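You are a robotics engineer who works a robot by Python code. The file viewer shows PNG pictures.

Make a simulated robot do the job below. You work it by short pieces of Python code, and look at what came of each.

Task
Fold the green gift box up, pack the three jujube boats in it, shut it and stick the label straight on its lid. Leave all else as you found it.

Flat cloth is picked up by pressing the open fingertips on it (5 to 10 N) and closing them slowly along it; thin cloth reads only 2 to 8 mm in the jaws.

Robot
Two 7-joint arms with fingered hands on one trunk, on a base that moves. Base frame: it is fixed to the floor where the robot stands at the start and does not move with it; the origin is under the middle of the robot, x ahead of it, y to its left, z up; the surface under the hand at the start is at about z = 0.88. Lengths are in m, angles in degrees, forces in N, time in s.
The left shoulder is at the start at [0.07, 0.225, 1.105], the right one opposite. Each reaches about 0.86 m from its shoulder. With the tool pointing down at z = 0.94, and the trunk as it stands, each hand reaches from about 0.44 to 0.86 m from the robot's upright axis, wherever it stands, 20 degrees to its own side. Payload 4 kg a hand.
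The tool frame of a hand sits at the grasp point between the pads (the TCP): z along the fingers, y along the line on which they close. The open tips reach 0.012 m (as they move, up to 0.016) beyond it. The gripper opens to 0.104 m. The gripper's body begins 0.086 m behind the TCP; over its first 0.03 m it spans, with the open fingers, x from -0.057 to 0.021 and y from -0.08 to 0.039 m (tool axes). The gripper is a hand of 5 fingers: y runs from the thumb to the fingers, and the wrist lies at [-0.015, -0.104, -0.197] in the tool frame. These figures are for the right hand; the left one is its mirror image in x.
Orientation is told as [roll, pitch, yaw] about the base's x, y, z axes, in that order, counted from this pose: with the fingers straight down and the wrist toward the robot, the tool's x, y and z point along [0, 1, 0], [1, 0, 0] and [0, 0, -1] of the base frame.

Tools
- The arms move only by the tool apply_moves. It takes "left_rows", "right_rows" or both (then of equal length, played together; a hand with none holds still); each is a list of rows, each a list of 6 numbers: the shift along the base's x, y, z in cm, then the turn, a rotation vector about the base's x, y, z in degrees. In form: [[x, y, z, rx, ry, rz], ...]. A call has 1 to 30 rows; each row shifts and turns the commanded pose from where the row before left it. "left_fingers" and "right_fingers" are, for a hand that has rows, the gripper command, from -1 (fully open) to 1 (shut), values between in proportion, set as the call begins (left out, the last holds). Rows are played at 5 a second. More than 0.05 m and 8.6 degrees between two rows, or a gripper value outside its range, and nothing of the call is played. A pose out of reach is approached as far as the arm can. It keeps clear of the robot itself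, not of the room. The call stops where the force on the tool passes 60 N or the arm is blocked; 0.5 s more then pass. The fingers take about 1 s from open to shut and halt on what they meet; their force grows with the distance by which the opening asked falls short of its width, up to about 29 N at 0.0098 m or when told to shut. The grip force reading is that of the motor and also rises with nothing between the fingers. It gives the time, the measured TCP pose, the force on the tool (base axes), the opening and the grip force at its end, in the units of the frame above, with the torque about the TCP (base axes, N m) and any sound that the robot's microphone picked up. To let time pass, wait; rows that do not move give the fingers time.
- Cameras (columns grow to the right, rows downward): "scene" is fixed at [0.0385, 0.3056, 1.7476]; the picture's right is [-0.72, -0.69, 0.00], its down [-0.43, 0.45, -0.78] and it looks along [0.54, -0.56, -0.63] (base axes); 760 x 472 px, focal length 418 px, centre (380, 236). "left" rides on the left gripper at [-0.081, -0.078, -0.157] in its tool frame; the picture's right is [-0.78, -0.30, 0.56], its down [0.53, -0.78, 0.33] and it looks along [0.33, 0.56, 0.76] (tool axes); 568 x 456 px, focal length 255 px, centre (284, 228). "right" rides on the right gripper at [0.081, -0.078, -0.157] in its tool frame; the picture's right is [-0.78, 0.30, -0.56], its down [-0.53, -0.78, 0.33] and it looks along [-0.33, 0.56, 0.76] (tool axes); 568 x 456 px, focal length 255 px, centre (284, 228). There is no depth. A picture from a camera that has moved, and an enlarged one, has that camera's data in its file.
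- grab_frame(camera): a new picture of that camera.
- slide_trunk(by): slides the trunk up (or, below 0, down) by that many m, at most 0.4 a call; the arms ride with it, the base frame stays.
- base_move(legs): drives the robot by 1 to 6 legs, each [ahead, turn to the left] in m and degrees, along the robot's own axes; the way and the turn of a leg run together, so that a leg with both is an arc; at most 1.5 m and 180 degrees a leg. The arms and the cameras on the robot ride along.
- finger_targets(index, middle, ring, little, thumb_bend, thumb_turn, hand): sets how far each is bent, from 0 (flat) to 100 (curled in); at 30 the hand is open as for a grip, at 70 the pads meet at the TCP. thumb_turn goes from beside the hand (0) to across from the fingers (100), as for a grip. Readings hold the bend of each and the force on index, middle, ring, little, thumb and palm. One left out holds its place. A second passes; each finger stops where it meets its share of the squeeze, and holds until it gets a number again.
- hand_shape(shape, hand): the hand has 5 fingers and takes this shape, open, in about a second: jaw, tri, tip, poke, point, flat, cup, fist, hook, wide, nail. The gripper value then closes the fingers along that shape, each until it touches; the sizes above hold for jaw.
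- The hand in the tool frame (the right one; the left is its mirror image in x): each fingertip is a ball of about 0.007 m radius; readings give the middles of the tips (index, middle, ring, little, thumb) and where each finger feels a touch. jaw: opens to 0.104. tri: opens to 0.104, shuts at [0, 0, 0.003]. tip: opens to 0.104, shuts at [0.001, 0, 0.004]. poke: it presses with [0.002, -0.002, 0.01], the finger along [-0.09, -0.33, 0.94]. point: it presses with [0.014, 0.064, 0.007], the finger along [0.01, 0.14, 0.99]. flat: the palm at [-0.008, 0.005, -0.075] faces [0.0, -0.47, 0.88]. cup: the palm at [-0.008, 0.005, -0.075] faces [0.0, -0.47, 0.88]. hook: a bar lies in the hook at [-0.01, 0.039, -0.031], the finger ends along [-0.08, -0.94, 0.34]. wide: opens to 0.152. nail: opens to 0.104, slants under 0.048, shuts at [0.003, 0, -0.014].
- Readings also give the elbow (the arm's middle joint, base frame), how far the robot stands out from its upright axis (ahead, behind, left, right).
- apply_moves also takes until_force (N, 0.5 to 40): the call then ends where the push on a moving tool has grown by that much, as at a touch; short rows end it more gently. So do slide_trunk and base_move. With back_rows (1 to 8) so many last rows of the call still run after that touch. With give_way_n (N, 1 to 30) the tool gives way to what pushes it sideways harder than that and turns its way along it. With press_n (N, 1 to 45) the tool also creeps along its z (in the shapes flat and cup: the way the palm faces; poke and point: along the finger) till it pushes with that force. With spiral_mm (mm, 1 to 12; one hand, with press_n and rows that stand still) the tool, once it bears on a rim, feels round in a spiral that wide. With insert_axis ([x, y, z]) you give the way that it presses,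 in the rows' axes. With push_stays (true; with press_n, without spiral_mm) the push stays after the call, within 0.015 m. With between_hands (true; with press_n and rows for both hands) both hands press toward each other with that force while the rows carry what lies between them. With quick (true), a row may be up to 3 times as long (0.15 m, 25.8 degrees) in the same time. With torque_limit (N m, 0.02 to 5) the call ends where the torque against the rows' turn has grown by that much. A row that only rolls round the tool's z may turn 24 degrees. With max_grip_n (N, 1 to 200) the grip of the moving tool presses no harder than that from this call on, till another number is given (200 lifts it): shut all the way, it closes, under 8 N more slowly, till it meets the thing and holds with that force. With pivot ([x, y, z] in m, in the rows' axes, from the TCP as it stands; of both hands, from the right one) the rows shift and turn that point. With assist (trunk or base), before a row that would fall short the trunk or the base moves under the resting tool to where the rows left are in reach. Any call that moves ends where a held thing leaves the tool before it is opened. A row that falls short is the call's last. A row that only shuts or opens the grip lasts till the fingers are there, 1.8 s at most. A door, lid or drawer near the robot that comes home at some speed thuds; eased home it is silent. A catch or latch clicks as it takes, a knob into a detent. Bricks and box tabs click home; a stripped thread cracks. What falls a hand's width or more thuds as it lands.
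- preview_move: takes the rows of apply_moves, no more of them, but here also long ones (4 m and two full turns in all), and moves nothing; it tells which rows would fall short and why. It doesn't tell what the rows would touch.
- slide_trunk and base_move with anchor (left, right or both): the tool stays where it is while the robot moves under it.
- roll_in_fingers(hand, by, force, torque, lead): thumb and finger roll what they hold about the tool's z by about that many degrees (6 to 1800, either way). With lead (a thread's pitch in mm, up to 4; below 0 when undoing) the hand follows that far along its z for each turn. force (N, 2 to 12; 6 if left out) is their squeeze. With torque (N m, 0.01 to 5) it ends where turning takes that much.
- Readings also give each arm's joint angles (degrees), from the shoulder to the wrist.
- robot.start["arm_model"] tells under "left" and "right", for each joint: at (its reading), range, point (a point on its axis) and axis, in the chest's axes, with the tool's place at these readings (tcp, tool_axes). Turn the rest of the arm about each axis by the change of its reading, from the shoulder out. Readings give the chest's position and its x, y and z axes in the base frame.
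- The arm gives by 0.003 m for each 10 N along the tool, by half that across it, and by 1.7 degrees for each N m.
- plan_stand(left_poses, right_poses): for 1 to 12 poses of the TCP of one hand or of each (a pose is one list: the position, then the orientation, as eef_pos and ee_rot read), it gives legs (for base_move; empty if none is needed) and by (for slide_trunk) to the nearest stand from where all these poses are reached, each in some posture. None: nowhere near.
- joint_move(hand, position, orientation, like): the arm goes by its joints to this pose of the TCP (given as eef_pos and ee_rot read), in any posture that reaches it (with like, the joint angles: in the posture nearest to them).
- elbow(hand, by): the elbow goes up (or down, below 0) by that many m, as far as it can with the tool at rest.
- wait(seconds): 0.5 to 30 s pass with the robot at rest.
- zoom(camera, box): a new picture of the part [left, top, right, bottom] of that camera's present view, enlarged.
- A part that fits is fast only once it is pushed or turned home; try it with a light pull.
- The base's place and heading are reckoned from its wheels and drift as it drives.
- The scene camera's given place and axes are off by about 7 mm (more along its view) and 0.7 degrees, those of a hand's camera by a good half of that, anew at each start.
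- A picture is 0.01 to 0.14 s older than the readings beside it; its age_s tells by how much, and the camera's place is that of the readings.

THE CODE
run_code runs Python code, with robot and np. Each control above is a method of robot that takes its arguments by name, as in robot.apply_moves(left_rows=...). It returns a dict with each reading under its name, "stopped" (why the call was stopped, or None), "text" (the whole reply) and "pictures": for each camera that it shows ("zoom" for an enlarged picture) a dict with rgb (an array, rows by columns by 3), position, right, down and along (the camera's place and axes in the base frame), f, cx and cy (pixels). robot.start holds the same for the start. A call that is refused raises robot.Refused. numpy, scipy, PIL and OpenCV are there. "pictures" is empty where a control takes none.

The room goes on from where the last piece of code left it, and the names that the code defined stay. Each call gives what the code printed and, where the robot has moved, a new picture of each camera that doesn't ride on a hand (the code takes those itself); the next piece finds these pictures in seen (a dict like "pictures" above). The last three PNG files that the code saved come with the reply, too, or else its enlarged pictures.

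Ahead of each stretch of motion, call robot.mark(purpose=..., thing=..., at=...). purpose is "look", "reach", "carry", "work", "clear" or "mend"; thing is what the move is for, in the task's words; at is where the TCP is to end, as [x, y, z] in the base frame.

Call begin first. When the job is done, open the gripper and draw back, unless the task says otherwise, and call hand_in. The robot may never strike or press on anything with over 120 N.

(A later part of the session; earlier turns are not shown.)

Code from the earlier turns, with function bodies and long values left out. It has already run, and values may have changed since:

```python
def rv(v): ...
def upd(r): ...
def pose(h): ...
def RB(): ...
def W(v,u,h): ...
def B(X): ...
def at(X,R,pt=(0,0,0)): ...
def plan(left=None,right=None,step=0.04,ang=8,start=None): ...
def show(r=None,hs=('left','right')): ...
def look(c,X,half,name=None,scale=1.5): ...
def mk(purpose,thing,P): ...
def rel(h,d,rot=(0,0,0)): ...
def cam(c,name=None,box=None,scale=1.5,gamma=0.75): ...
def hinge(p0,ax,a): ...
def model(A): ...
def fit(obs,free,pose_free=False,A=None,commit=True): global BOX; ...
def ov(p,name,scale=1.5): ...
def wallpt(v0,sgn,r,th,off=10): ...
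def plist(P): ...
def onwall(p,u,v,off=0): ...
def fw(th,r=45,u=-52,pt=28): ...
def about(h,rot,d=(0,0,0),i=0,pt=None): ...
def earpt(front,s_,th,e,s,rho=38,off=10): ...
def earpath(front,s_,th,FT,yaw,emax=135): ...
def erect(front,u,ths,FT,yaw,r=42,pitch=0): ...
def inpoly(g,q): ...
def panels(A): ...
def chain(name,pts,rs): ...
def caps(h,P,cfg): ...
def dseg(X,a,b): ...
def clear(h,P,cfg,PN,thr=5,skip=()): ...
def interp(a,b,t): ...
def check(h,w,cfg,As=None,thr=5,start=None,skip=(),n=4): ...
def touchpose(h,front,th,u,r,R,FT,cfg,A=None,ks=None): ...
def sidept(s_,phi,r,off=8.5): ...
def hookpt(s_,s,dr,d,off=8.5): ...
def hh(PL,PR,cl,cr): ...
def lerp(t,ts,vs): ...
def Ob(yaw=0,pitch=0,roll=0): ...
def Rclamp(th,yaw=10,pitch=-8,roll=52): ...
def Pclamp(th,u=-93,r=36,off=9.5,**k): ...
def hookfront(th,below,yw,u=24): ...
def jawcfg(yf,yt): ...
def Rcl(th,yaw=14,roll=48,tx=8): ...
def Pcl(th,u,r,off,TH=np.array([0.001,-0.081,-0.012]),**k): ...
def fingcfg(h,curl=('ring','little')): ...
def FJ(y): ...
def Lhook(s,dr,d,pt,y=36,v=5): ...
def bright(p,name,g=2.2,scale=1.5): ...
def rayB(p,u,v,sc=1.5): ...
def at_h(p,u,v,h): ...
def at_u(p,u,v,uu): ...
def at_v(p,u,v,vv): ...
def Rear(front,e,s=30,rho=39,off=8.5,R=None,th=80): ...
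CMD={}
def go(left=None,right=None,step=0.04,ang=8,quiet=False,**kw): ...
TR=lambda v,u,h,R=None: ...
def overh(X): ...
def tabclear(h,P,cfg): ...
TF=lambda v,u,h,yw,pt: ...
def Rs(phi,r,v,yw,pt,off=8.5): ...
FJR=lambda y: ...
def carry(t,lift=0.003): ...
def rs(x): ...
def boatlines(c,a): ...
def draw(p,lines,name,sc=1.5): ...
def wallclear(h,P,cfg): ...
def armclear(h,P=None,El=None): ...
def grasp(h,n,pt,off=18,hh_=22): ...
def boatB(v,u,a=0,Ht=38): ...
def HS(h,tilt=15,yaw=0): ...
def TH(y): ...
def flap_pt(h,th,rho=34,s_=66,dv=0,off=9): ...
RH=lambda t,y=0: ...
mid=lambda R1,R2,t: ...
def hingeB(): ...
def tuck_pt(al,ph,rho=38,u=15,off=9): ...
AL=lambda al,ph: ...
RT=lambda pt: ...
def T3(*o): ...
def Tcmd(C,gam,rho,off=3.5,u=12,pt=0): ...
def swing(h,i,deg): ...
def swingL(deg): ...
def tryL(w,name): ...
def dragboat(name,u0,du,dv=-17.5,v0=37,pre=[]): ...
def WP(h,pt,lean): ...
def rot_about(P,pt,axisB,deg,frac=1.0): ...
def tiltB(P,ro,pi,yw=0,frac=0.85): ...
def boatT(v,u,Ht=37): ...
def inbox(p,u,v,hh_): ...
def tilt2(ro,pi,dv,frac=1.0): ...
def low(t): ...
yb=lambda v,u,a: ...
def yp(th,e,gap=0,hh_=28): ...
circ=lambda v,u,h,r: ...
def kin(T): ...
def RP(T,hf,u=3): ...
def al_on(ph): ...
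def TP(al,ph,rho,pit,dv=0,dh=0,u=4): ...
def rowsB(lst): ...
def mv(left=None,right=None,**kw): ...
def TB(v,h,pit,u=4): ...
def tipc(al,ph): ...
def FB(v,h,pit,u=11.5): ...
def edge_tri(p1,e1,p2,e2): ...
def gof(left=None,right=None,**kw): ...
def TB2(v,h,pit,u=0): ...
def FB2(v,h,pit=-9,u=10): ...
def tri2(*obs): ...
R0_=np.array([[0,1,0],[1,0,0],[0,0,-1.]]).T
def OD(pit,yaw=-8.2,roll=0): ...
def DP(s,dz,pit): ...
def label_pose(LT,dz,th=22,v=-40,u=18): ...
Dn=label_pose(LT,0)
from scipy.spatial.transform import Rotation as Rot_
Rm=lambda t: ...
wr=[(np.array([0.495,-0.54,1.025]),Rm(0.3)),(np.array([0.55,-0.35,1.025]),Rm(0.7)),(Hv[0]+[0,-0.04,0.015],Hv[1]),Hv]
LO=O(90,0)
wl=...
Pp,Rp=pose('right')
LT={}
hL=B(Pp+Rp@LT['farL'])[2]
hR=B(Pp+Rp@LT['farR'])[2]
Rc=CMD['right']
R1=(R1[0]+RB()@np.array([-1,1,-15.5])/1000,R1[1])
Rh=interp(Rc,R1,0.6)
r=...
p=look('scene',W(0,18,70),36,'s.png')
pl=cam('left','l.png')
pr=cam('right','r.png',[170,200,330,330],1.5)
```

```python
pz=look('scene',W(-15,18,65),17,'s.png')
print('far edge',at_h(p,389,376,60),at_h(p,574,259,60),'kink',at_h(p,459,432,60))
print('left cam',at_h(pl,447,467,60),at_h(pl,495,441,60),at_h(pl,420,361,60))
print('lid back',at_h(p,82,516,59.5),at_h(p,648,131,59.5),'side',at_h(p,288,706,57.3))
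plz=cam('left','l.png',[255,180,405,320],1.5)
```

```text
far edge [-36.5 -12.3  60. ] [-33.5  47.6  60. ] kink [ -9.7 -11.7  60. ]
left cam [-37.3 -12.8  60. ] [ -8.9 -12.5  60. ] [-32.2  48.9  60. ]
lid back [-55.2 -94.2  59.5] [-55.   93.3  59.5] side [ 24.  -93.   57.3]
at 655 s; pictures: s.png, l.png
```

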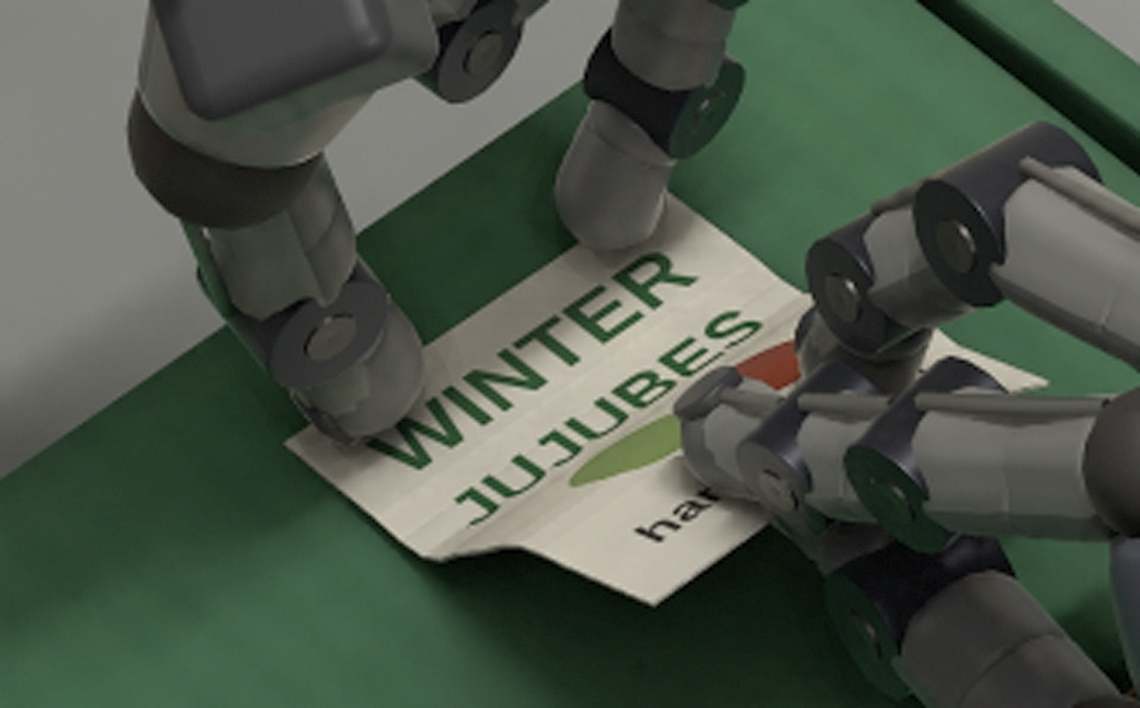

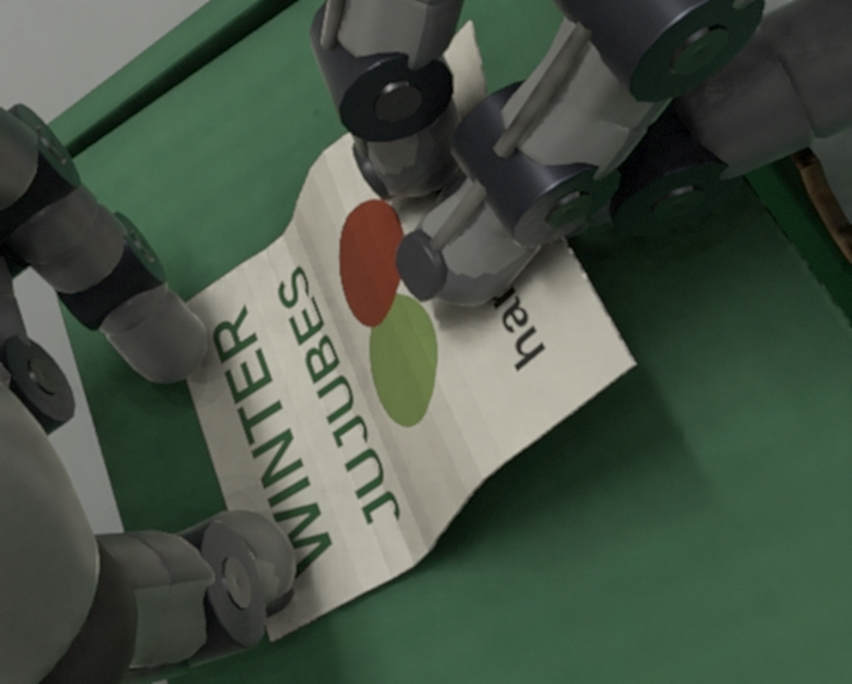

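```python
for n,obs in (('farL',[(pz,285,443),(plz,270,640),(pr,200,449)]),('farR',[(pz,670,192),(plz,187,301)]),('kinkL',[(pz,432,561),(plz,420,560),(pr,243,463)]),('kinkR',[(pz,808,294),(plz,285,233),(pr,568,566)]),('nearL',[(pz,654,604),(plz,637,365),(pr,419,296)]),('nearR',[(pz,1047,383),(plz,470,21)])):
    X,e=tri2(*obs); print(n,B(X),e, at_h(*obs[0],61),at_h(*obs[1],61))
print('lid back-right',at_h(plz,66,159,60))
```

```text
farL [-36.9 -11.8  59.6] [0.4 0.9 0.7] [-35.3 -12.6  61. ] [-36.7 -13.   61. ]
farR [-28.4  43.1  67.1] [0.5 0.5] [-33.2  47.2  61. ] [-31.1  46.7  61. ]
kinkL [ -9.  -12.3  61.3] [0.5 0.8 0.4] [ -8.6 -12.1  61. ] [ -9.6 -12.8  61. ]
kinkR [-8.8 47.6 61.3] [0.5 0.6 0.3] [-8.5 47.9 61. ] [-9.3 47.3 61. ]
nearL [ 34.4 -13.1  89.7] [0.2 1.  0.9] [15.   2.1 61. ] [30.4 -3.1 61. ]
nearR [36.8 46.  82.1] [0. 0.] [22.7 58.6 61. ] [34.8 62.1 61. ]
lid back-right [-46.6  92.3  60. ]
at 655 s; pictures: none, as the robot has not moved
```

```python
mk('work','label',rel('left',(1,0,-5)))
r=mv(left=[(0.7,0,-2),(0.7,0,-2),(0,0,-1.5)])
print(r.get('left_touch'))
R2=(R1[0]+RB()@np.array([20,0,6])/1000,R1[1]); R3=(R1[0]+RB()@np.array([48,25,24])/1000,R1[1])
print(robot.preview_move(**plan(None,[R2,R3],0.02,8))['text'][:200])
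mk('clear','label',R3)
rows=plan(None,[R2,R3],0.012,8,start={'right':CMD['right']})
r=upd(robot.apply_moves(right_rows=[[0]*6]*2+rows['right_rows'],right_fingers=0.76)); show(r); CMD['right']=None if r['stopped'] else R3
p=look('scene',W(0,18,70),36,'s.png'); pl=cam('left','l.png'); pr=cam('right','r.png')
```

```text
stopped: None t 655.7
  > left joints allow a turn about the tool's z of: [30.0, -150.0]
left tcpB [-31.9  18.3  71.9] rot [0.3, 0.2, -91.5] F(box) [ 0.2  0.3 10. ] gap 0.0275 ff [4.3, 0.1, 0.0, 0.0, 6.1, 0.0]
   index [-31.8  38.1  68. ] mid [-40.2  14.4 119.5] thumb [-30.8  -3.5  68.9] q [92.2, 11.8, -83.0, 60.0, 108.9, -66.8, -36.3]
right tcpB [26.9 18.3 89.5] rot [27.5, -70.2, -32.1] F(box) [-1.4 -0.6 -1.4] gap 0.0001 ff [5.7, 5.1, 0.1, 0.0, 11.5, 0.0]
   index [22.2 10.  90.5] mid [23.  27.9 90.9] thumb [26.1 17.1 80.7] q [13.8, 13.8, -40.8, 121.2, -64.8, -46.3, 74.7]
[[-0.0038, 0.0206, 0.0114], None, None, None, [-0.0036, -0.0241, 0.0126]]
every row is in reach
right fingertips at the last pose, as now bent (base frame): [[0.508, -0.162, 1.005], [0.506, -0.18, 1.005], [0.437, -0.193, 1.015], [0.43, -0.203, 1.013], [0.503, -0.169, 0.995]
stopped: None t 659.3
  > right joints allow a turn about the tool's z of: [40.0, -290.0]
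left tcpB [-31.   19.4  71.4] rot [0.2, -0.3, -91.5] F(box) [0.4 0.2 9.6] gap 0.0264 ff [6.9, 0.0, 0.1, 0.0, 1.8, 0.0]
   index [-30.9  39.2  67.6] mid [-39.4  15.1 118.9] thumb [-30.5  -2.5  68.3] q [91.9, 11.9, -82.8, 60.2, 109.0, -66.4, -36.4]
right tcpB [ 75.8  45.6 112.1] rot [27.9, -70.4, -32.1] F(box) [ 0.4 -0.1  0.1] gap 0.014 ff [0.1, 0.1, 0.0, 0.0, 0.4, 0.1]
   index [ 67.5  39.2 125.5] mid [ 69.6  56.5 121.6] thumb [77.5 43.3 95.2] q [9.1, 19.3, -38.7, 133.1, -59.4, -48.7, 68.9]
at 660 s; pictures: scene, s.png, l.png, r.png
```

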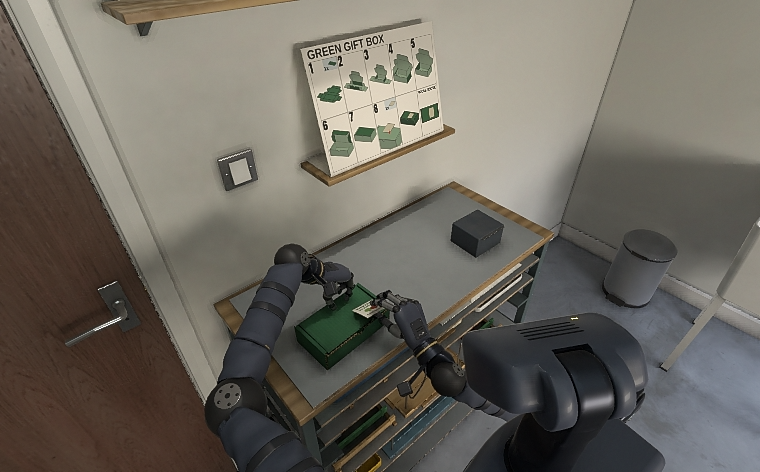

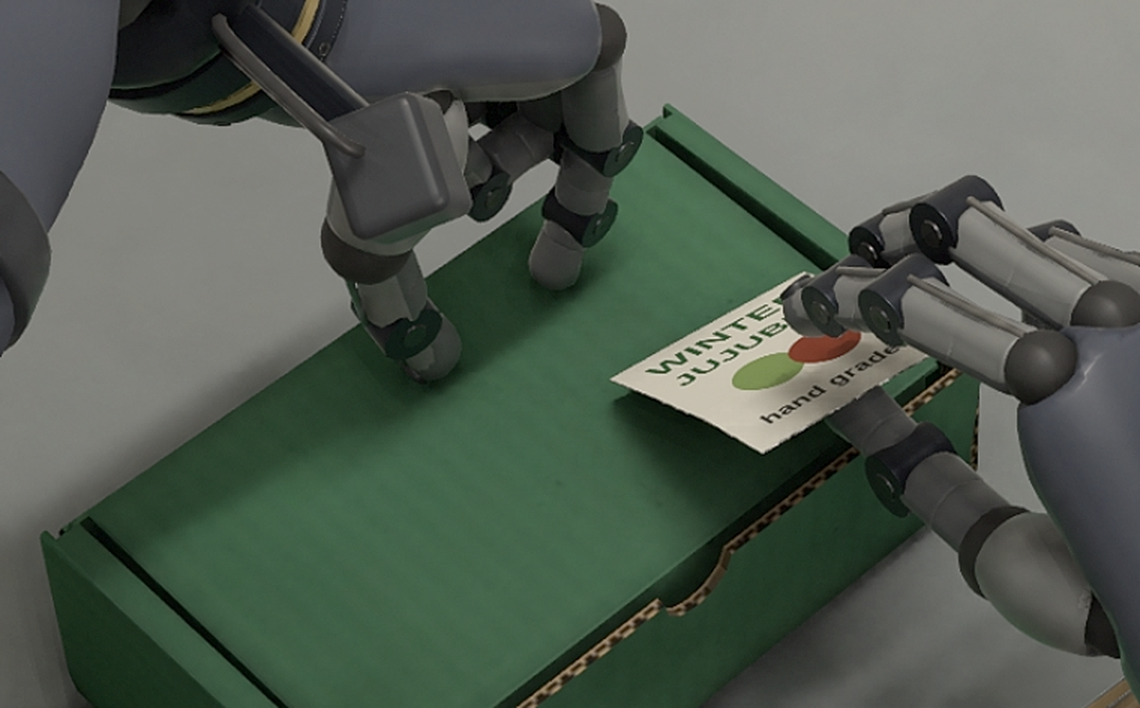

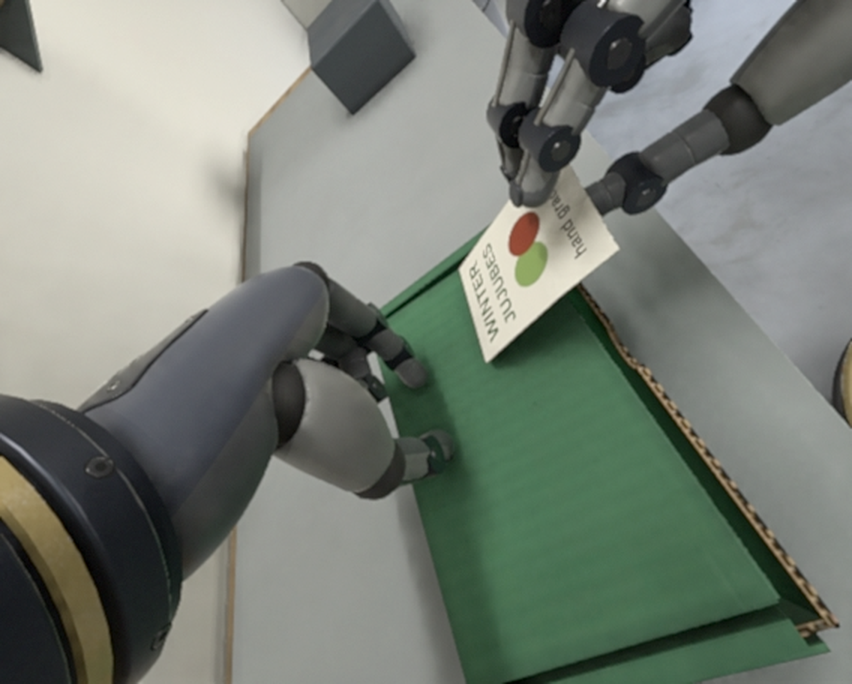

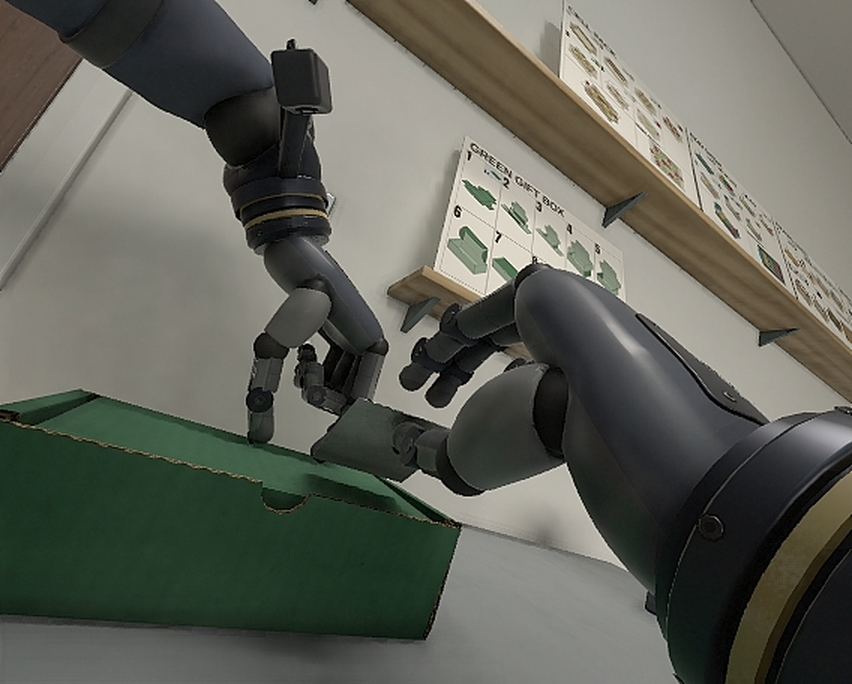

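```python
pz=look('scene',W(45,45,80),20,'s.png'); plz=cam('left','l.png',[285,95,465,255],1.5); pr=cam('right','r.png',[190,235,330,347],1.5)
print(r['text'])
```

```text
t: 659.3
left_eef_pos: [0.6092, -0.148, 0.9619]
left_ee_rot: [0.2, -0.3, -91.5]
left_ft_force: [-0.4, -0.2, 9.6]
left_torque: [-0.09, 0.0, -0.02]
left_finger_gap: 0.0264
left_gripper_force: 0.0
left_shape: tip
left_bend: [59.0, 93.0, 95.0, 96.0, 59.0, 100.0]
left_finger forces: [6.9, 0.0, 0.1, 0.0, 1.8, 0.0]
left_fingertips: [[-0.0002, 0.0198, 0.0039], [0.0086, -0.004, -0.0475], [0.0247, -0.007, -0.0561], [0.0354, -0.0075, -0.0616], [-0.0004, -0.0219, 0.003]]
left_touch: [[-0.0032, 0.0221, 0.0122], -, -, -, [-0.0046, -0.0262, 0.0116]]
left_joint angles: [91.9, 11.9, -82.8, 60.2, 109.0, -66.4, -36.4]
left_elbow: [0.448, 0.2095, 1.1162]
right_eef_pos: [0.5017, -0.171, 1.0026]
right_ee_rot: [27.9, -70.4, -32.1]
right_ft_force: [-0.4, 0.1, 0.1]
right_torque: [0.02, 0.01, 0.02]
right_finger_gap: 0.014
right_gripper_force: 0.1
right_shape: tri
right_bend: [64.0, 66.0, 95.0, 97.0, 64.0, 100.0]
right_finger forces: [0.1, 0.1, 0.0, 0.0, 0.4, 0.1]
right_fingertips: [[0.009, 0.0139, 0.0038], [-0.0088, 0.0125, 0.0033], [-0.0253, -0.0071, -0.0554], [-0.0357, -0.0093, -0.062], [-0.0005, -0.0169, 0.0033]]
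right_touch: [-, -, -, -, [0.0005, -0.0089, 0.0042]]
right_joint angles: [9.1, 19.3, -38.7, 133.1, -59.4, -48.7, 68.9]
right_elbow: [0.0878, -0.333, 0.7951]
right joints allow a turn about the tool's z of: [40.0, -290.0]
trunk travel left (down, up): [-0.6, 0.34]
robot x, y, heading: [0.0088, 0.0057, -10.1]
stands out: [0.682, 0.27, 0.346, 0.396]
chest position: [0.0097, 0.0081, 1.1054]
chest axes: [[0.9846, -0.1747, 0.001], [0.1747, 0.9846, 0.0001], [-0.001, 0.0001, 1.0]]
at 660 s; pictures: s.png, l.png, r.png
```

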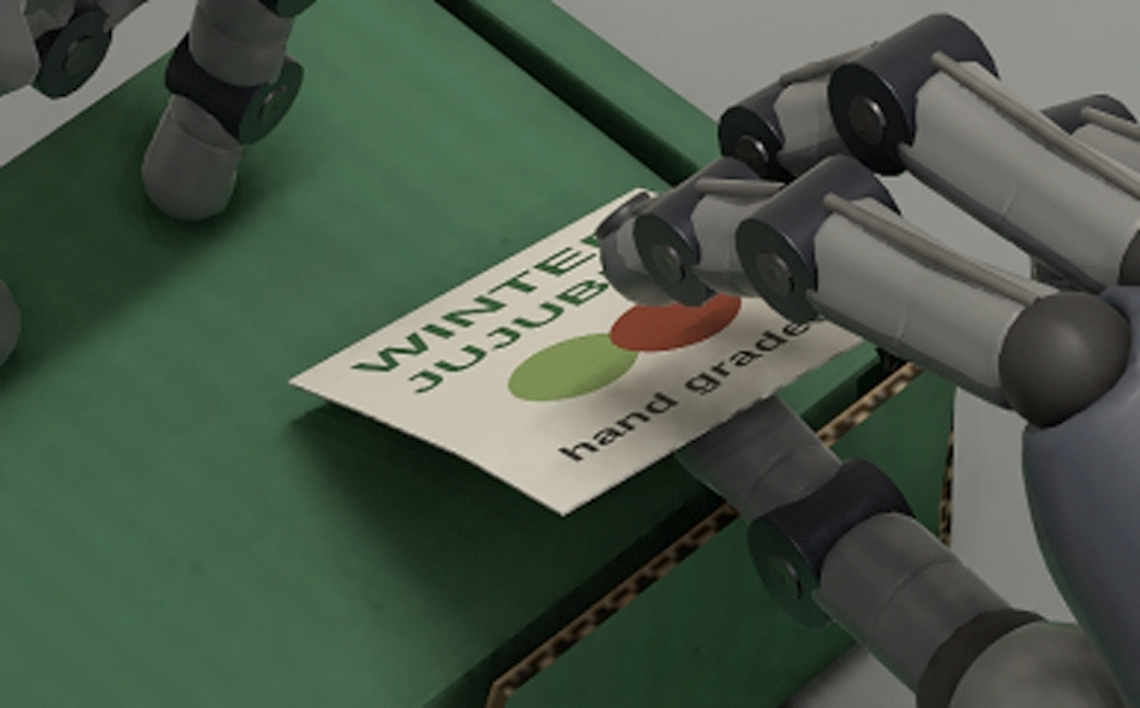

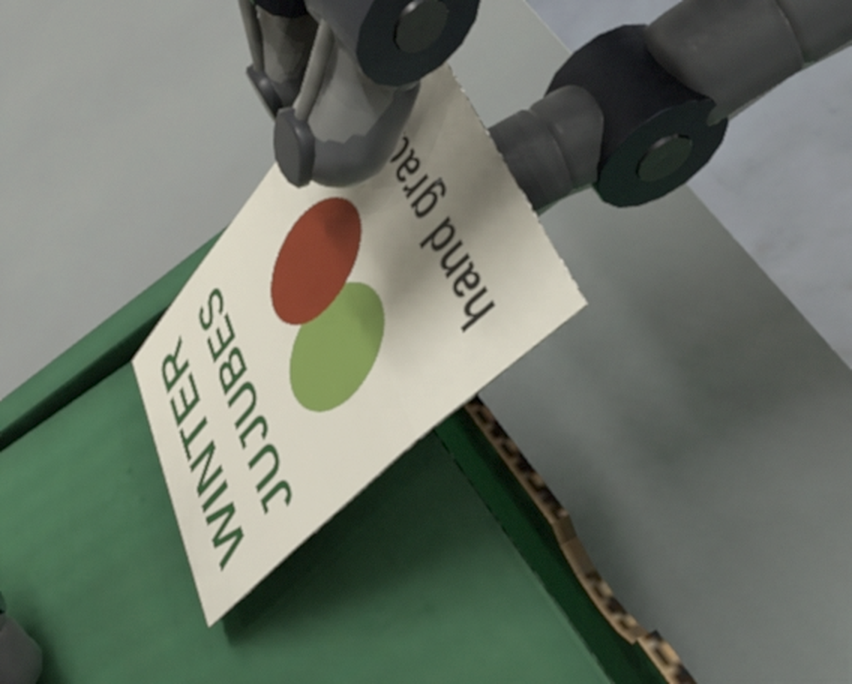

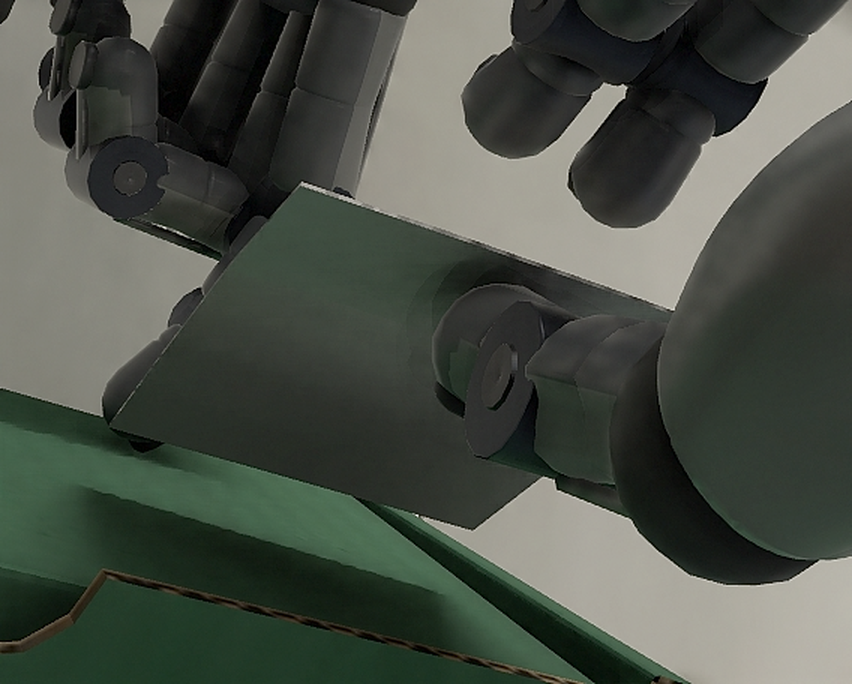

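```python
Pp,Rp=pose('right'); LT={}
for n,obs in (('farL',[(pz,289,382),(plz,210,627),(pr,110,426)]),('farR',[(pz,641,187),(plz,132,361),(pr,472,530)]),('nearL',[(pz,563,516),(plz,588,303),(pr,302,182)])):
    X,e=tri2(*obs); LT[n]=Rp.T@(X-Pp); print(n,B(X),e,np.round(LT[n]*1000,1))
a=LT['farL']-LT['farR']; a/=np.linalg.norm(a); f=LT['farL']-LT['nearL']; print(np.linalg.norm(f),f@a/np.linalg.norm(f)); f=f-a*(f@a); f/=np.linalg.norm(f); nn=np.cross(f,a)
tb=np.array([0.0005,-0.0089,0.0042]); tc=np.array([-0.0005,-0.0169,0.0033]); c0=(LT['farL']+LT['farR'])/2
print('a',a,'f',f,'n',nn); print('bond from far centre',np.round(np.array([(tb-c0)@x for x in (a,f,nn)])*1000,1),'thumb centre',np.round(np.array([(tc-c0)@x for x in (a,f,nn)])*1000,1))
```

```text
farL [ 8.5 22.8 65.7] [0.6 1.2 0.6] [ 19.7 -28.2  77.7]
farR [17.3 82.5 66.7] [0.6 0.6 0.2] [-39.5 -19.6  70. ]
nearL [ 78.1  11.1 104.7] [0.4 0.9 0.6] [ 32.7 -13.5  -0.6]
0.08066201860501074 -0.008936488981205278
a [ 0.98165308 -0.14170011  0.12758648] f [-0.15262282 -0.18283306  0.97122518] n [0.11429569 0.9728788  0.20110531]
bond from far centre [ -0.8 -71.9   1.8] thumb centre [ -0.7 -71.2  -6.3]
at 660 s; pictures: none, as the robot has not moved
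```

```python
def LPose(th,v,h,u=18,pt=None,yaw=0):
    a=LT['farL']-LT['farR']; a/=np.linalg.norm(a); f=LT['farL']-LT['nearL']; f=f-a*(f@a); f/=np.linalg.norm(f)
    Mt=np.array([a,f,np.cross(a,f)]).T; t=np.radians(th); Y=RB()@rv([0,0,yaw])
    A_=Y@np.array([0,-1.,0]); F_=Y@np.array([-np.cos(t),0,-np.sin(t)])
    R=np.array([A_,F_,np.cross(A_,F_)]).T@Mt.T
    c0=(LT['farL']+LT['farR'])/2
    return at(W(v,u,h),R,c0 if pt is None else c0-f*pt/1000)
Hv=LPose(29,-41,63.5)
lay=[LPose(29,22,94,pt=72),LPose(35,25.5,83,pt=72),LPose(43,25.5,76,pt=72),LPose(50,24.5,72.5,pt=72)]
LO2=rv(RB()@np.array([0,-20,0.]))@LO; LP=np.array([0,-0.001,0.0035])
wl=[at(W(-33,18.5,84),mid(LO,LO2,0.4),LP),at(W(-30,18.5,88),LO2,LP)]
wr=[interp(pose('right'),Hv,0.35),Hv]; wr[0]=(wr[0][0]+[0,0,0.003],wr[0][1])
for P in [Hv]+lay: print(B(P[0]),'thumb',B(P[0]+P[1]@tc),np.round(Rot_.from_matrix(P[1]@R0_.T).as_rotvec(degrees=True),1))
Ll=[at(W(-27,18.5,66),LO2,LP),at(W(5,18.5,65),LO2,LP)]
print(robot.preview_move(**plan(wl+[wl[-1]]*4+Ll+[Ll[-1]],wr+lay+[lay[-1]]*2+[(lay[-1][0]+[-0.03,0,0],lay[-1][1])],0.05,8))['text'])
def cfg3(yf,yt,keep):
    return [c for c in jawcfg(yf,yt) if c[0] not in ({'mid','ring','little'}-set(keep))]
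def curled(names):
    out=[]
    for n,x in (('mid',-9),('ring',-25),('little',-37)):
        if n in names: out+=chain(n,[np.array([x,36,-81.]),np.array([x,31,-40.]),np.array([x,4,-35.]),np.array([x,-5,-52.])],[9.5,8.5,7])
    return out
cL=cfg3(20,22,[])+curled(['mid','ring','little']); cR=cfg3(13,17,['mid'])+curled(['ring','little'])
print(hh(wl[-1],Hv,cL,cR),hh(Ll[0],lay[-1],cL,cR),hh(Ll[1],lay[-1],cL,cR))
check('right',[Hv]+lay,cR,thr=10)
```

```text
[ 22.2  21.1 109.5] thumb [24.3 18.7 92.5] [ 10.4 -72.1  -3.9]
[ 22.3  21.1 105.1] thumb [24.4 18.7 88.1] [ 10.4 -72.1  -3.9]
[24.6 21.1 94. ] thumb [28.5 18.7 77.4] [ 10.2 -66.1  -4.5]
[23.1 21.1 86.8] thumb [29.2 18.7 70.9] [ 10.  -58.2  -5.3]
[20.8 21.1 82.9] thumb [28.8 18.7 67.9] [  9.7 -51.2  -5.9]
every row is in reach
left fingertips at the last pose, as now bent (base frame): [[0.572, -0.166, 0.95], [0.599, -0.144, 0.995], [0.618, -0.141, 0.998], [0.63, -0.141, 1.0], [0.574, -0.124, 0.951]]
right fingertips at the last pose, as now bent (base frame): [[0.54, -0.139, 0.985], [0.538, -0.157, 0.981], [0.48, -0.175, 0.999], [0.473, -0.187, 0.999], [0.52, -0.143, 0.96]]
(np.float64(32.4), 'index', 'mid') (np.float64(23.3), 'index', 'mid') (np.float64(2.8), 'index', 'mid')
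0 {}
1 {}
2 {}
3 {'thumb-lid': 7.0, 'thumb-front': 9.7, 'thumb-tuck': 9.5}
4 {'thumb-front': 9.8, 'thumb-lid': 4.1, 'thumb-tuck': 9.4}
at 660 s; pictures: scene
```

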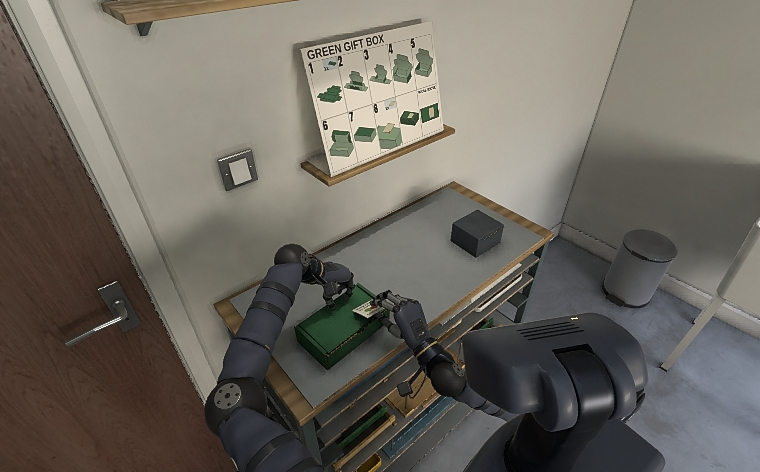

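```python
CMD['left']=None
mk('mend','label',Hv)
r=gof(left=wl,right=wr,step=0.009,ang=3); print(r.get('right_touch'),r['left_fingertips'])
pz=look('scene',W(-5,18,75),20,'s.png'); plz=cam('left','l.png'); pr=cam('right','r.png',[190,235,330,347],1.5)
```

```text
stopped: None t 662.4
  > left joints allow a turn about the tool's z of: [0.0, -120.0]
  > right joints allow a turn about the tool's z of: [40.0, -140.0]
left tcpB [-30.5  18.8  85.6] rot [-20.3, 0.5, -91.9] F(box) [ 0.7 -0.8  0.8] gap 0.026 ff [0.0, 0.1, 0.1, 0.1, 0.0, 0.1]
   index [-29.4  40.1  81.9] mid [-55.   15.3 127.2] thumb [-30.1  -2.8  83.3] q [92.6, -4.9, -77.1, 20.4, 119.6, -89.9, -47.5]
right tcpB [ 22.2  20.1 111.7] rot [30.0, -70.2, -25.9] F(box) [-0.7  0.1 -0.7] gap 0.014 ff [0.0, 0.1, 0.0, 0.1, 0.4, 0.0]
   index [ 15.   12.7 125.2] mid [ 14.6  30.1 121. ] thumb [24.3 17.9 94.8] q [17.0, 19.4, -38.2, 124.1, -51.7, -40.5, 73.1]
[None, None, None, None, [0.001, -0.0094, 0.0037]] [[0.0003, 0.0213, 0.0037], [0.0086, -0.004, -0.0475], [0.0247, -0.007, -0.0561], [0.0354, -0.0075, -0.0616], [0.0004, -0.0216, 0.0025]]
at 662 s; pictures: scene, s.png, l.png, r.png
```

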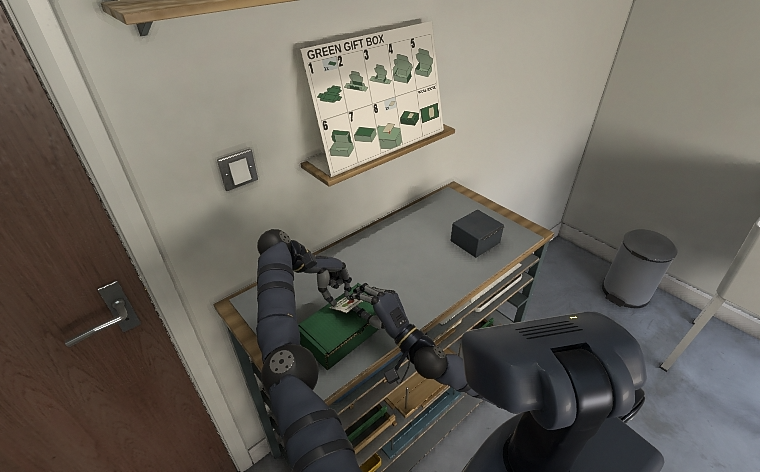

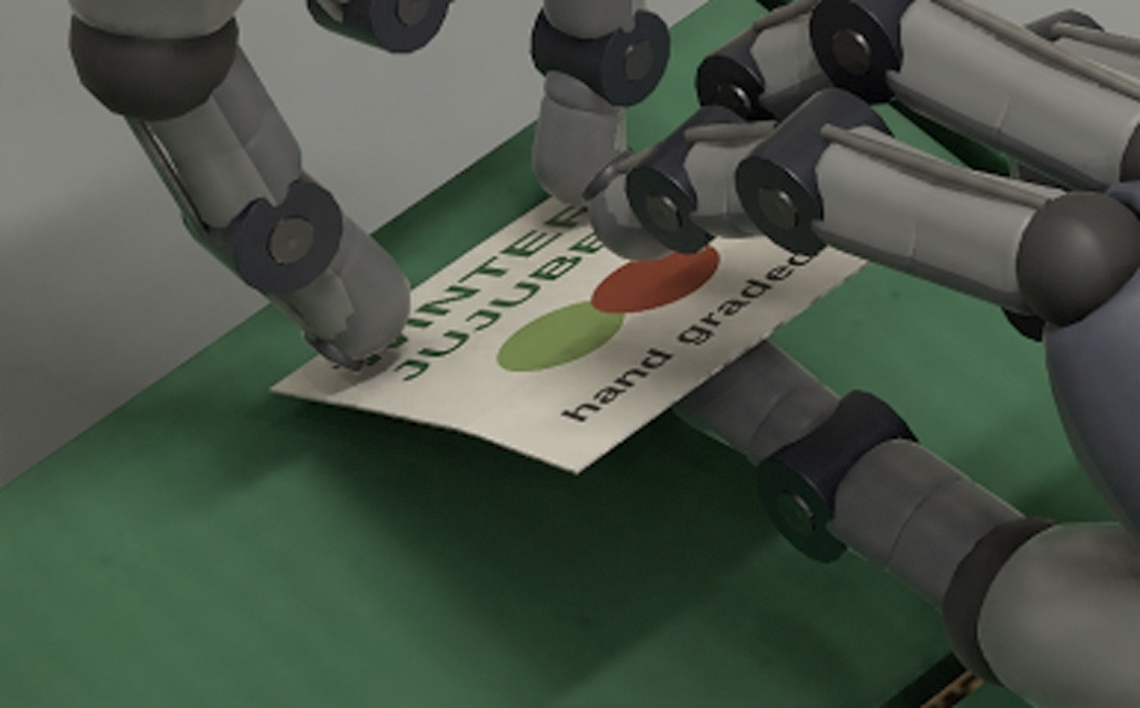

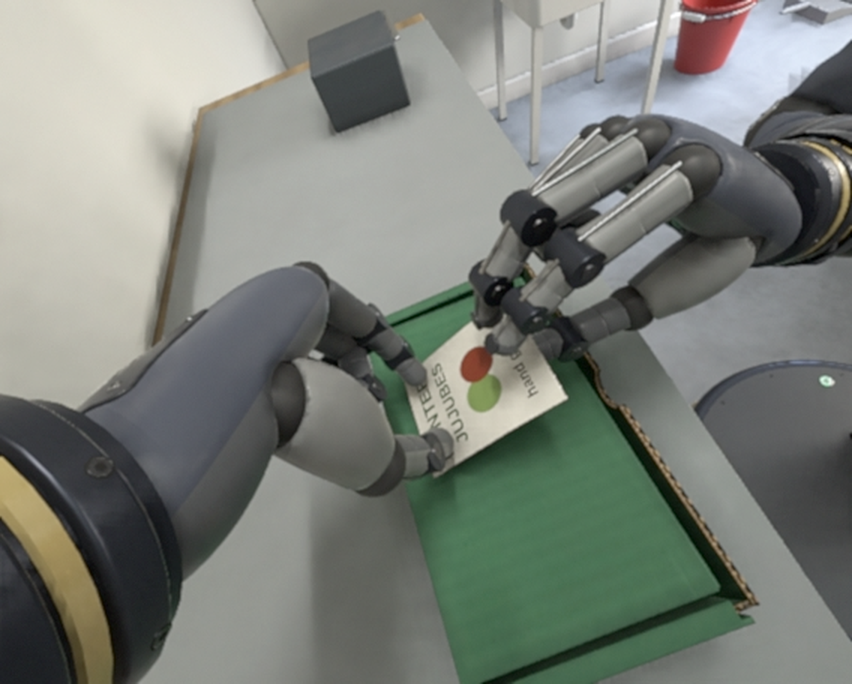

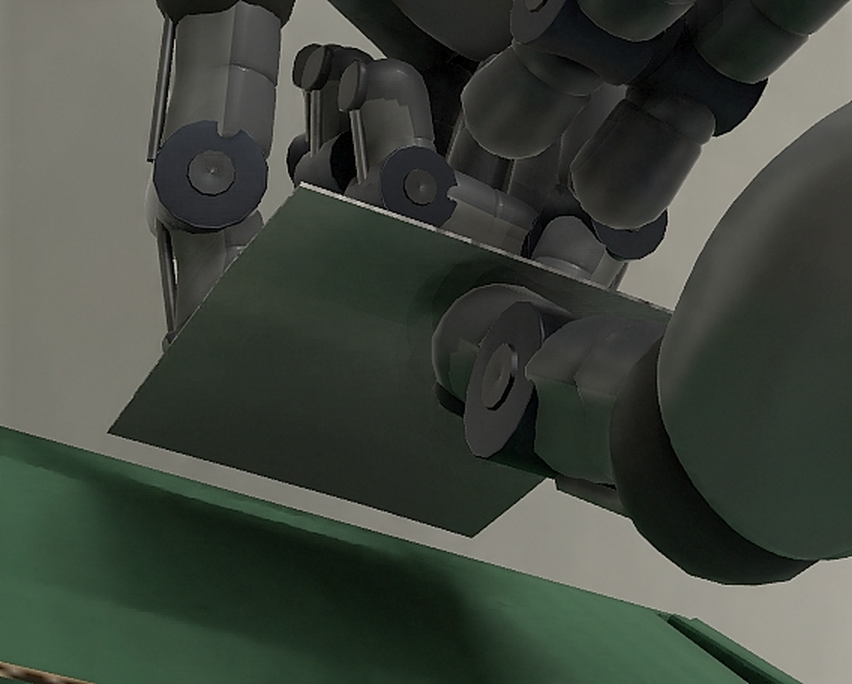

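```python
Pp,Rp=pose('right')
for n,obs in (('farL',[(pz,271,390),(plz,434,477),(pr,108,432)]),('nearL',[(pz,579,473),(plz,568,398),(pr,301,183)])):
    X,e=tri2(*obs); print(n,B(X),e,np.round(Rp.T@(X-Pp)*1000,1),np.round(LT[n]*1000,1))
print('farR pred',B(Pp+Rp@LT['farR']))
print('far edge scene',at_h(pz,271,390,65),at_h(pz,552,197,65),'near edge',at_h(pz,579,473,104.5),at_h(pz,865,263,104.5))
print('lid back',at_h(pz,0,488,59.5),at_h(pz,705,3,59.5))
print('right cam far edge',at_h(pr,108,432,65),at_h(pr,471,537,65), at_v(pr,108,432,-40),at_v(pr,471,537,-40))
```

```text
farL [-38.5 -11.4  65.3] [0.3 0.8 0.7] [ 18.6 -29.3  75.1] [ 19.7 -28.2  77.7]
nearL [ 31.2 -12.3 104.6] [0.4 0.8 0.5] [ 31.4 -14.   -2.5] [ 32.7 -13.5  -0.6]
farR pred [-41.   47.7  66. ]
far edge scene [-39.2 -11.   65. ] [-39.1  41.3  65. ] near edge [ 30.8 -11.9 104.5] [ 30.2  40.3 104.5]
lid back [-56.1 -46.6  59.5] [-56.9  86.8  59.5]
right cam far edge [-41.1 -10.3  65. ] [-40.7  49.4  65. ] [-40.  -10.5  65.1] [-40.   49.1  65.1]
at 662 s; pictures: none, as the robot has not moved
```

```python
lay=[LPose(29,22.5,94,pt=72),LPose(35,25.5,82,pt=72),LPose(43,25.5,75,pt=72),LPose(50,24.5,71.5,pt=72)]
mk('carry','label',lay[-1])
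r=gof(right=lay,step=0.005,ang=3,until_force=4); print(r.get('right_touch'))
pz=look('scene',W(-5,18,65),20,'s.png'); plz=cam('left','l.png',[250,190,420,330],1.5); pr=cam('right','r.png',[190,235,330,347],1.5)
```

```text
stopped: None t 664.9
  > right joints allow a turn about the tool's z of: [50.0, -90.0]
right tcpB [19.9 20.3 81.8] rot [16.8, -50.3, -14.4] F(box) [ 0.4 -0.2  0.8] gap 0.014 ff [0.0, 0.0, 0.0, 0.1, 0.4, 0.0]
   index [ 8.3 13.  91.9] mid [ 9.5 30.3 87.8] thumb [27.9 18.1 66.7] q [26.7, 21.6, -40.6, 127.8, -21.4, -62.8, 56.4]
[None, None, None, None, [0.0011, -0.0103, 0.0043]]
at 665 s; pictures: scene, s.png, l.png, r.png
```

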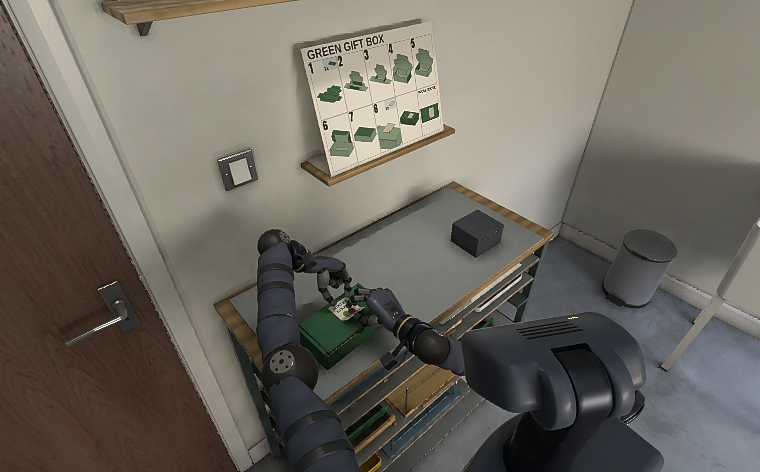

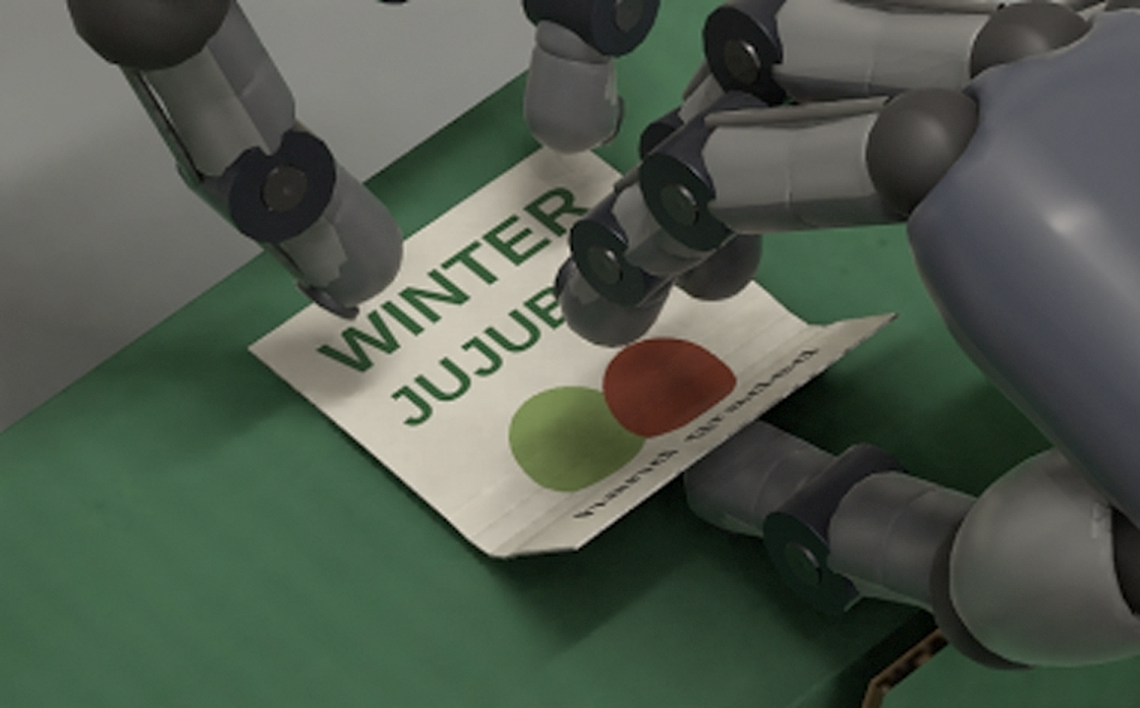

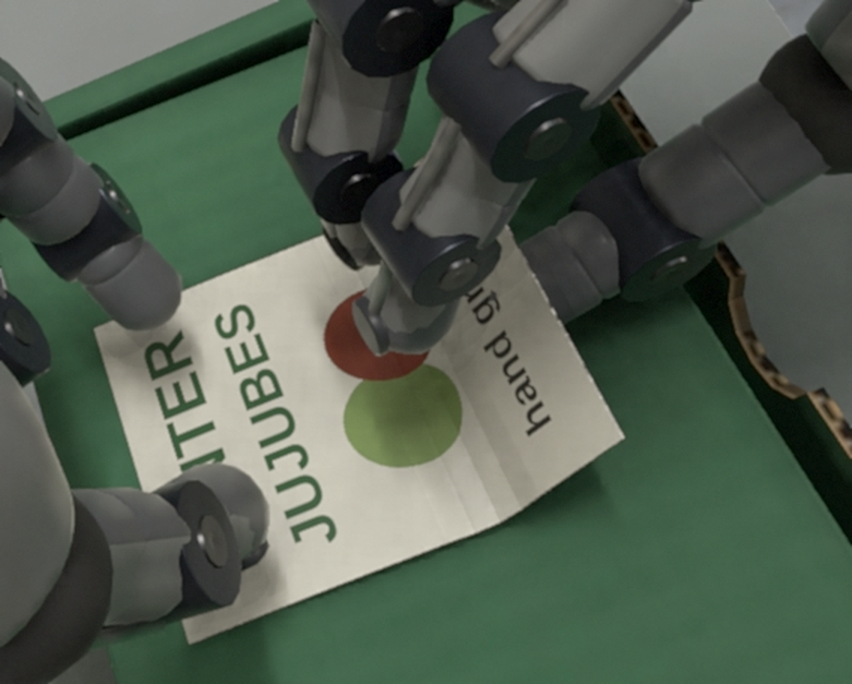

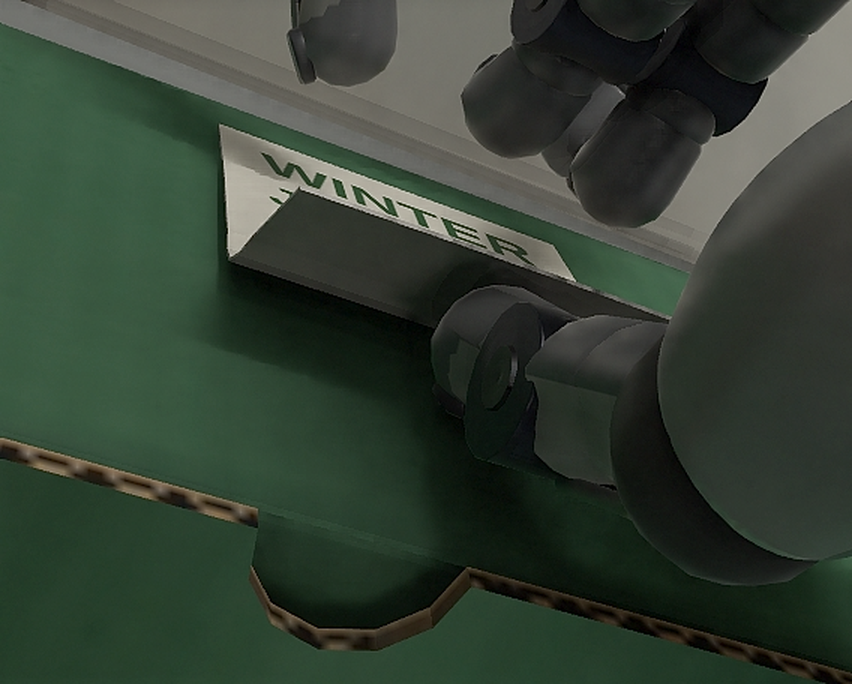

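```python
for n,obs in (('farL',[(pz,248,348),(plz,190,643),(pr,219,125)]),('farR',[(plz,93,329),(pr,555,243)]),('kink2L',[(pz,495,557),(plz,490,528),(pr,229,260)]),('nearL',[(pz,578,549),(plz,624,437),(pr,299,188)])):
    X,e=tri2(*obs); print(n,B(X),e)
print('scene',[at_h(pz,*x,60) for x in ((248,348),(543,148),(495,557),(808,325))],'lid back',at_h(pz,0,433,59.5),at_h(pz,523,72,59.5))
print('left',[at_h(plz,*x,60) for x in ((190,643),(93,329),(490,528),(322,236))])
```

```text
farL [-42.6 -11.6  59.5] [0.7 0.8 0.6]
farR [-42.2  48.1  59.7] [0.7 0.7]
kink2L [  9.5 -11.6  58.8] [0.9 1.3 0.6]
nearL [ 30.6 -12.2  78. ] [0.3 0.6 0.5]
scene [array([-43.1, -11.5,  60. ]), array([-42.6,  43.9,  60. ]), array([ 11. , -11.7,  60. ]), array([10.4, 47.9, 60. ])] lid back [-56.  -46.1  59.5] [-56.7  52.2  59.5]
left [array([-42.1, -12.5,  60. ]), array([-42.2,  47.1,  60. ]), array([  8.9, -13.1,  60. ]), array([ 3.6, 46.8, 60. ])]
at 665 s; pictures: none, as the robot has not moved
```

```python
CMD['left']=None
print(hh(at(W(1,18.5,67),LO2,LP),pose('right'),cL,cR))
mk('work','label',at(W(1,18.5,67),LO2,LP))
r=mv(left=[(-1.5,-0.3,-7,0.35,0,0),(-1.5,-0.2,-6.5,0.35,0,0)])
r=mv(left=[(0,0,0)]*3+[(4,0,0)]*8+[(0,0,0)]*2,press_n=9,push_stays=True); print(r.get('left_touch'))
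pz=look('scene',W(-5,18,65),20,'s.png'); plz=cam('left','l.png',[200,190,400,350],1.5); pr=cam('right','r.png',[190,235,330,347],1.5)
```

```text
(np.float64(3.0), 'index', 'mid')
stopped: None t 665.9
  > left joints allow a turn about the tool's z of: [0.0, -120.0]
left tcpB [-33.3  18.6  73.4] rot [-20.3, -0.2, -92.1] F(box) [-0.8  0.2  3.9] gap 0.026 ff [0.2, 0.0, 0.0, 0.0, 3.0, 0.0]
   index [-31.5  38.3  69.7] mid [-57.8  14.6 115. ] thumb [-32.9  -3.   70.9] q [91.2, -4.7, -76.6, 20.3, 119.1, -89.0, -48.8]
right tcpB [19.9 20.  81.6] rot [16.8, -50.4, -14.2] F(box) [-0.1 -1.2 -0.9] gap 0.0139 ff [0.0, 0.1, 0.0, 0.0, 0.4, 0.0]
   index [ 8.4 12.6 91.7] mid [ 9.5 30.  87.6] thumb [27.8 17.8 66.5] q [26.6, 21.5, -40.7, 127.7, -21.5, -62.7, 56.4]
stopped: None t 669.0
  > left joints allow a turn about the tool's z of: [20.0, -140.0]
left tcpB [-0.2 17.  71.1] rot [-20.1, 0.0, -92.1] F(box) [-2.4 -0.8  8. ] gap 0.0281 ff [0.0, 0.0, 0.0, 0.0, 7.9, 0.1]
   index [ 1.1 36.4 68.4] mid [-24.6  13.2 112.8] thumb [ 1.8 -4.3 68.6] q [88.2, 5.7, -76.2, 45.1, 117.5, -82.1, -36.5]
right tcpB [20.9 19.6 82.7] rot [16.8, -50.4, -14.2] F(box) [ 0.2  0.  -0.1] gap 0.0138 ff [0.0, 0.0, 0.0, 0.1, 0.0, 0.0]
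   index [ 9.4 12.2 92.8] mid [10.5 29.5 88.7] thumb [27.  17.7 70.1] q [26.6, 21.6, -40.7, 127.8, -21.5, -62.7, 56.4]
[None, None, None, None, [0.0047, -0.0231, 0.0114]]
at 669 s; pictures: scene, s.png, l.png, r.png
```

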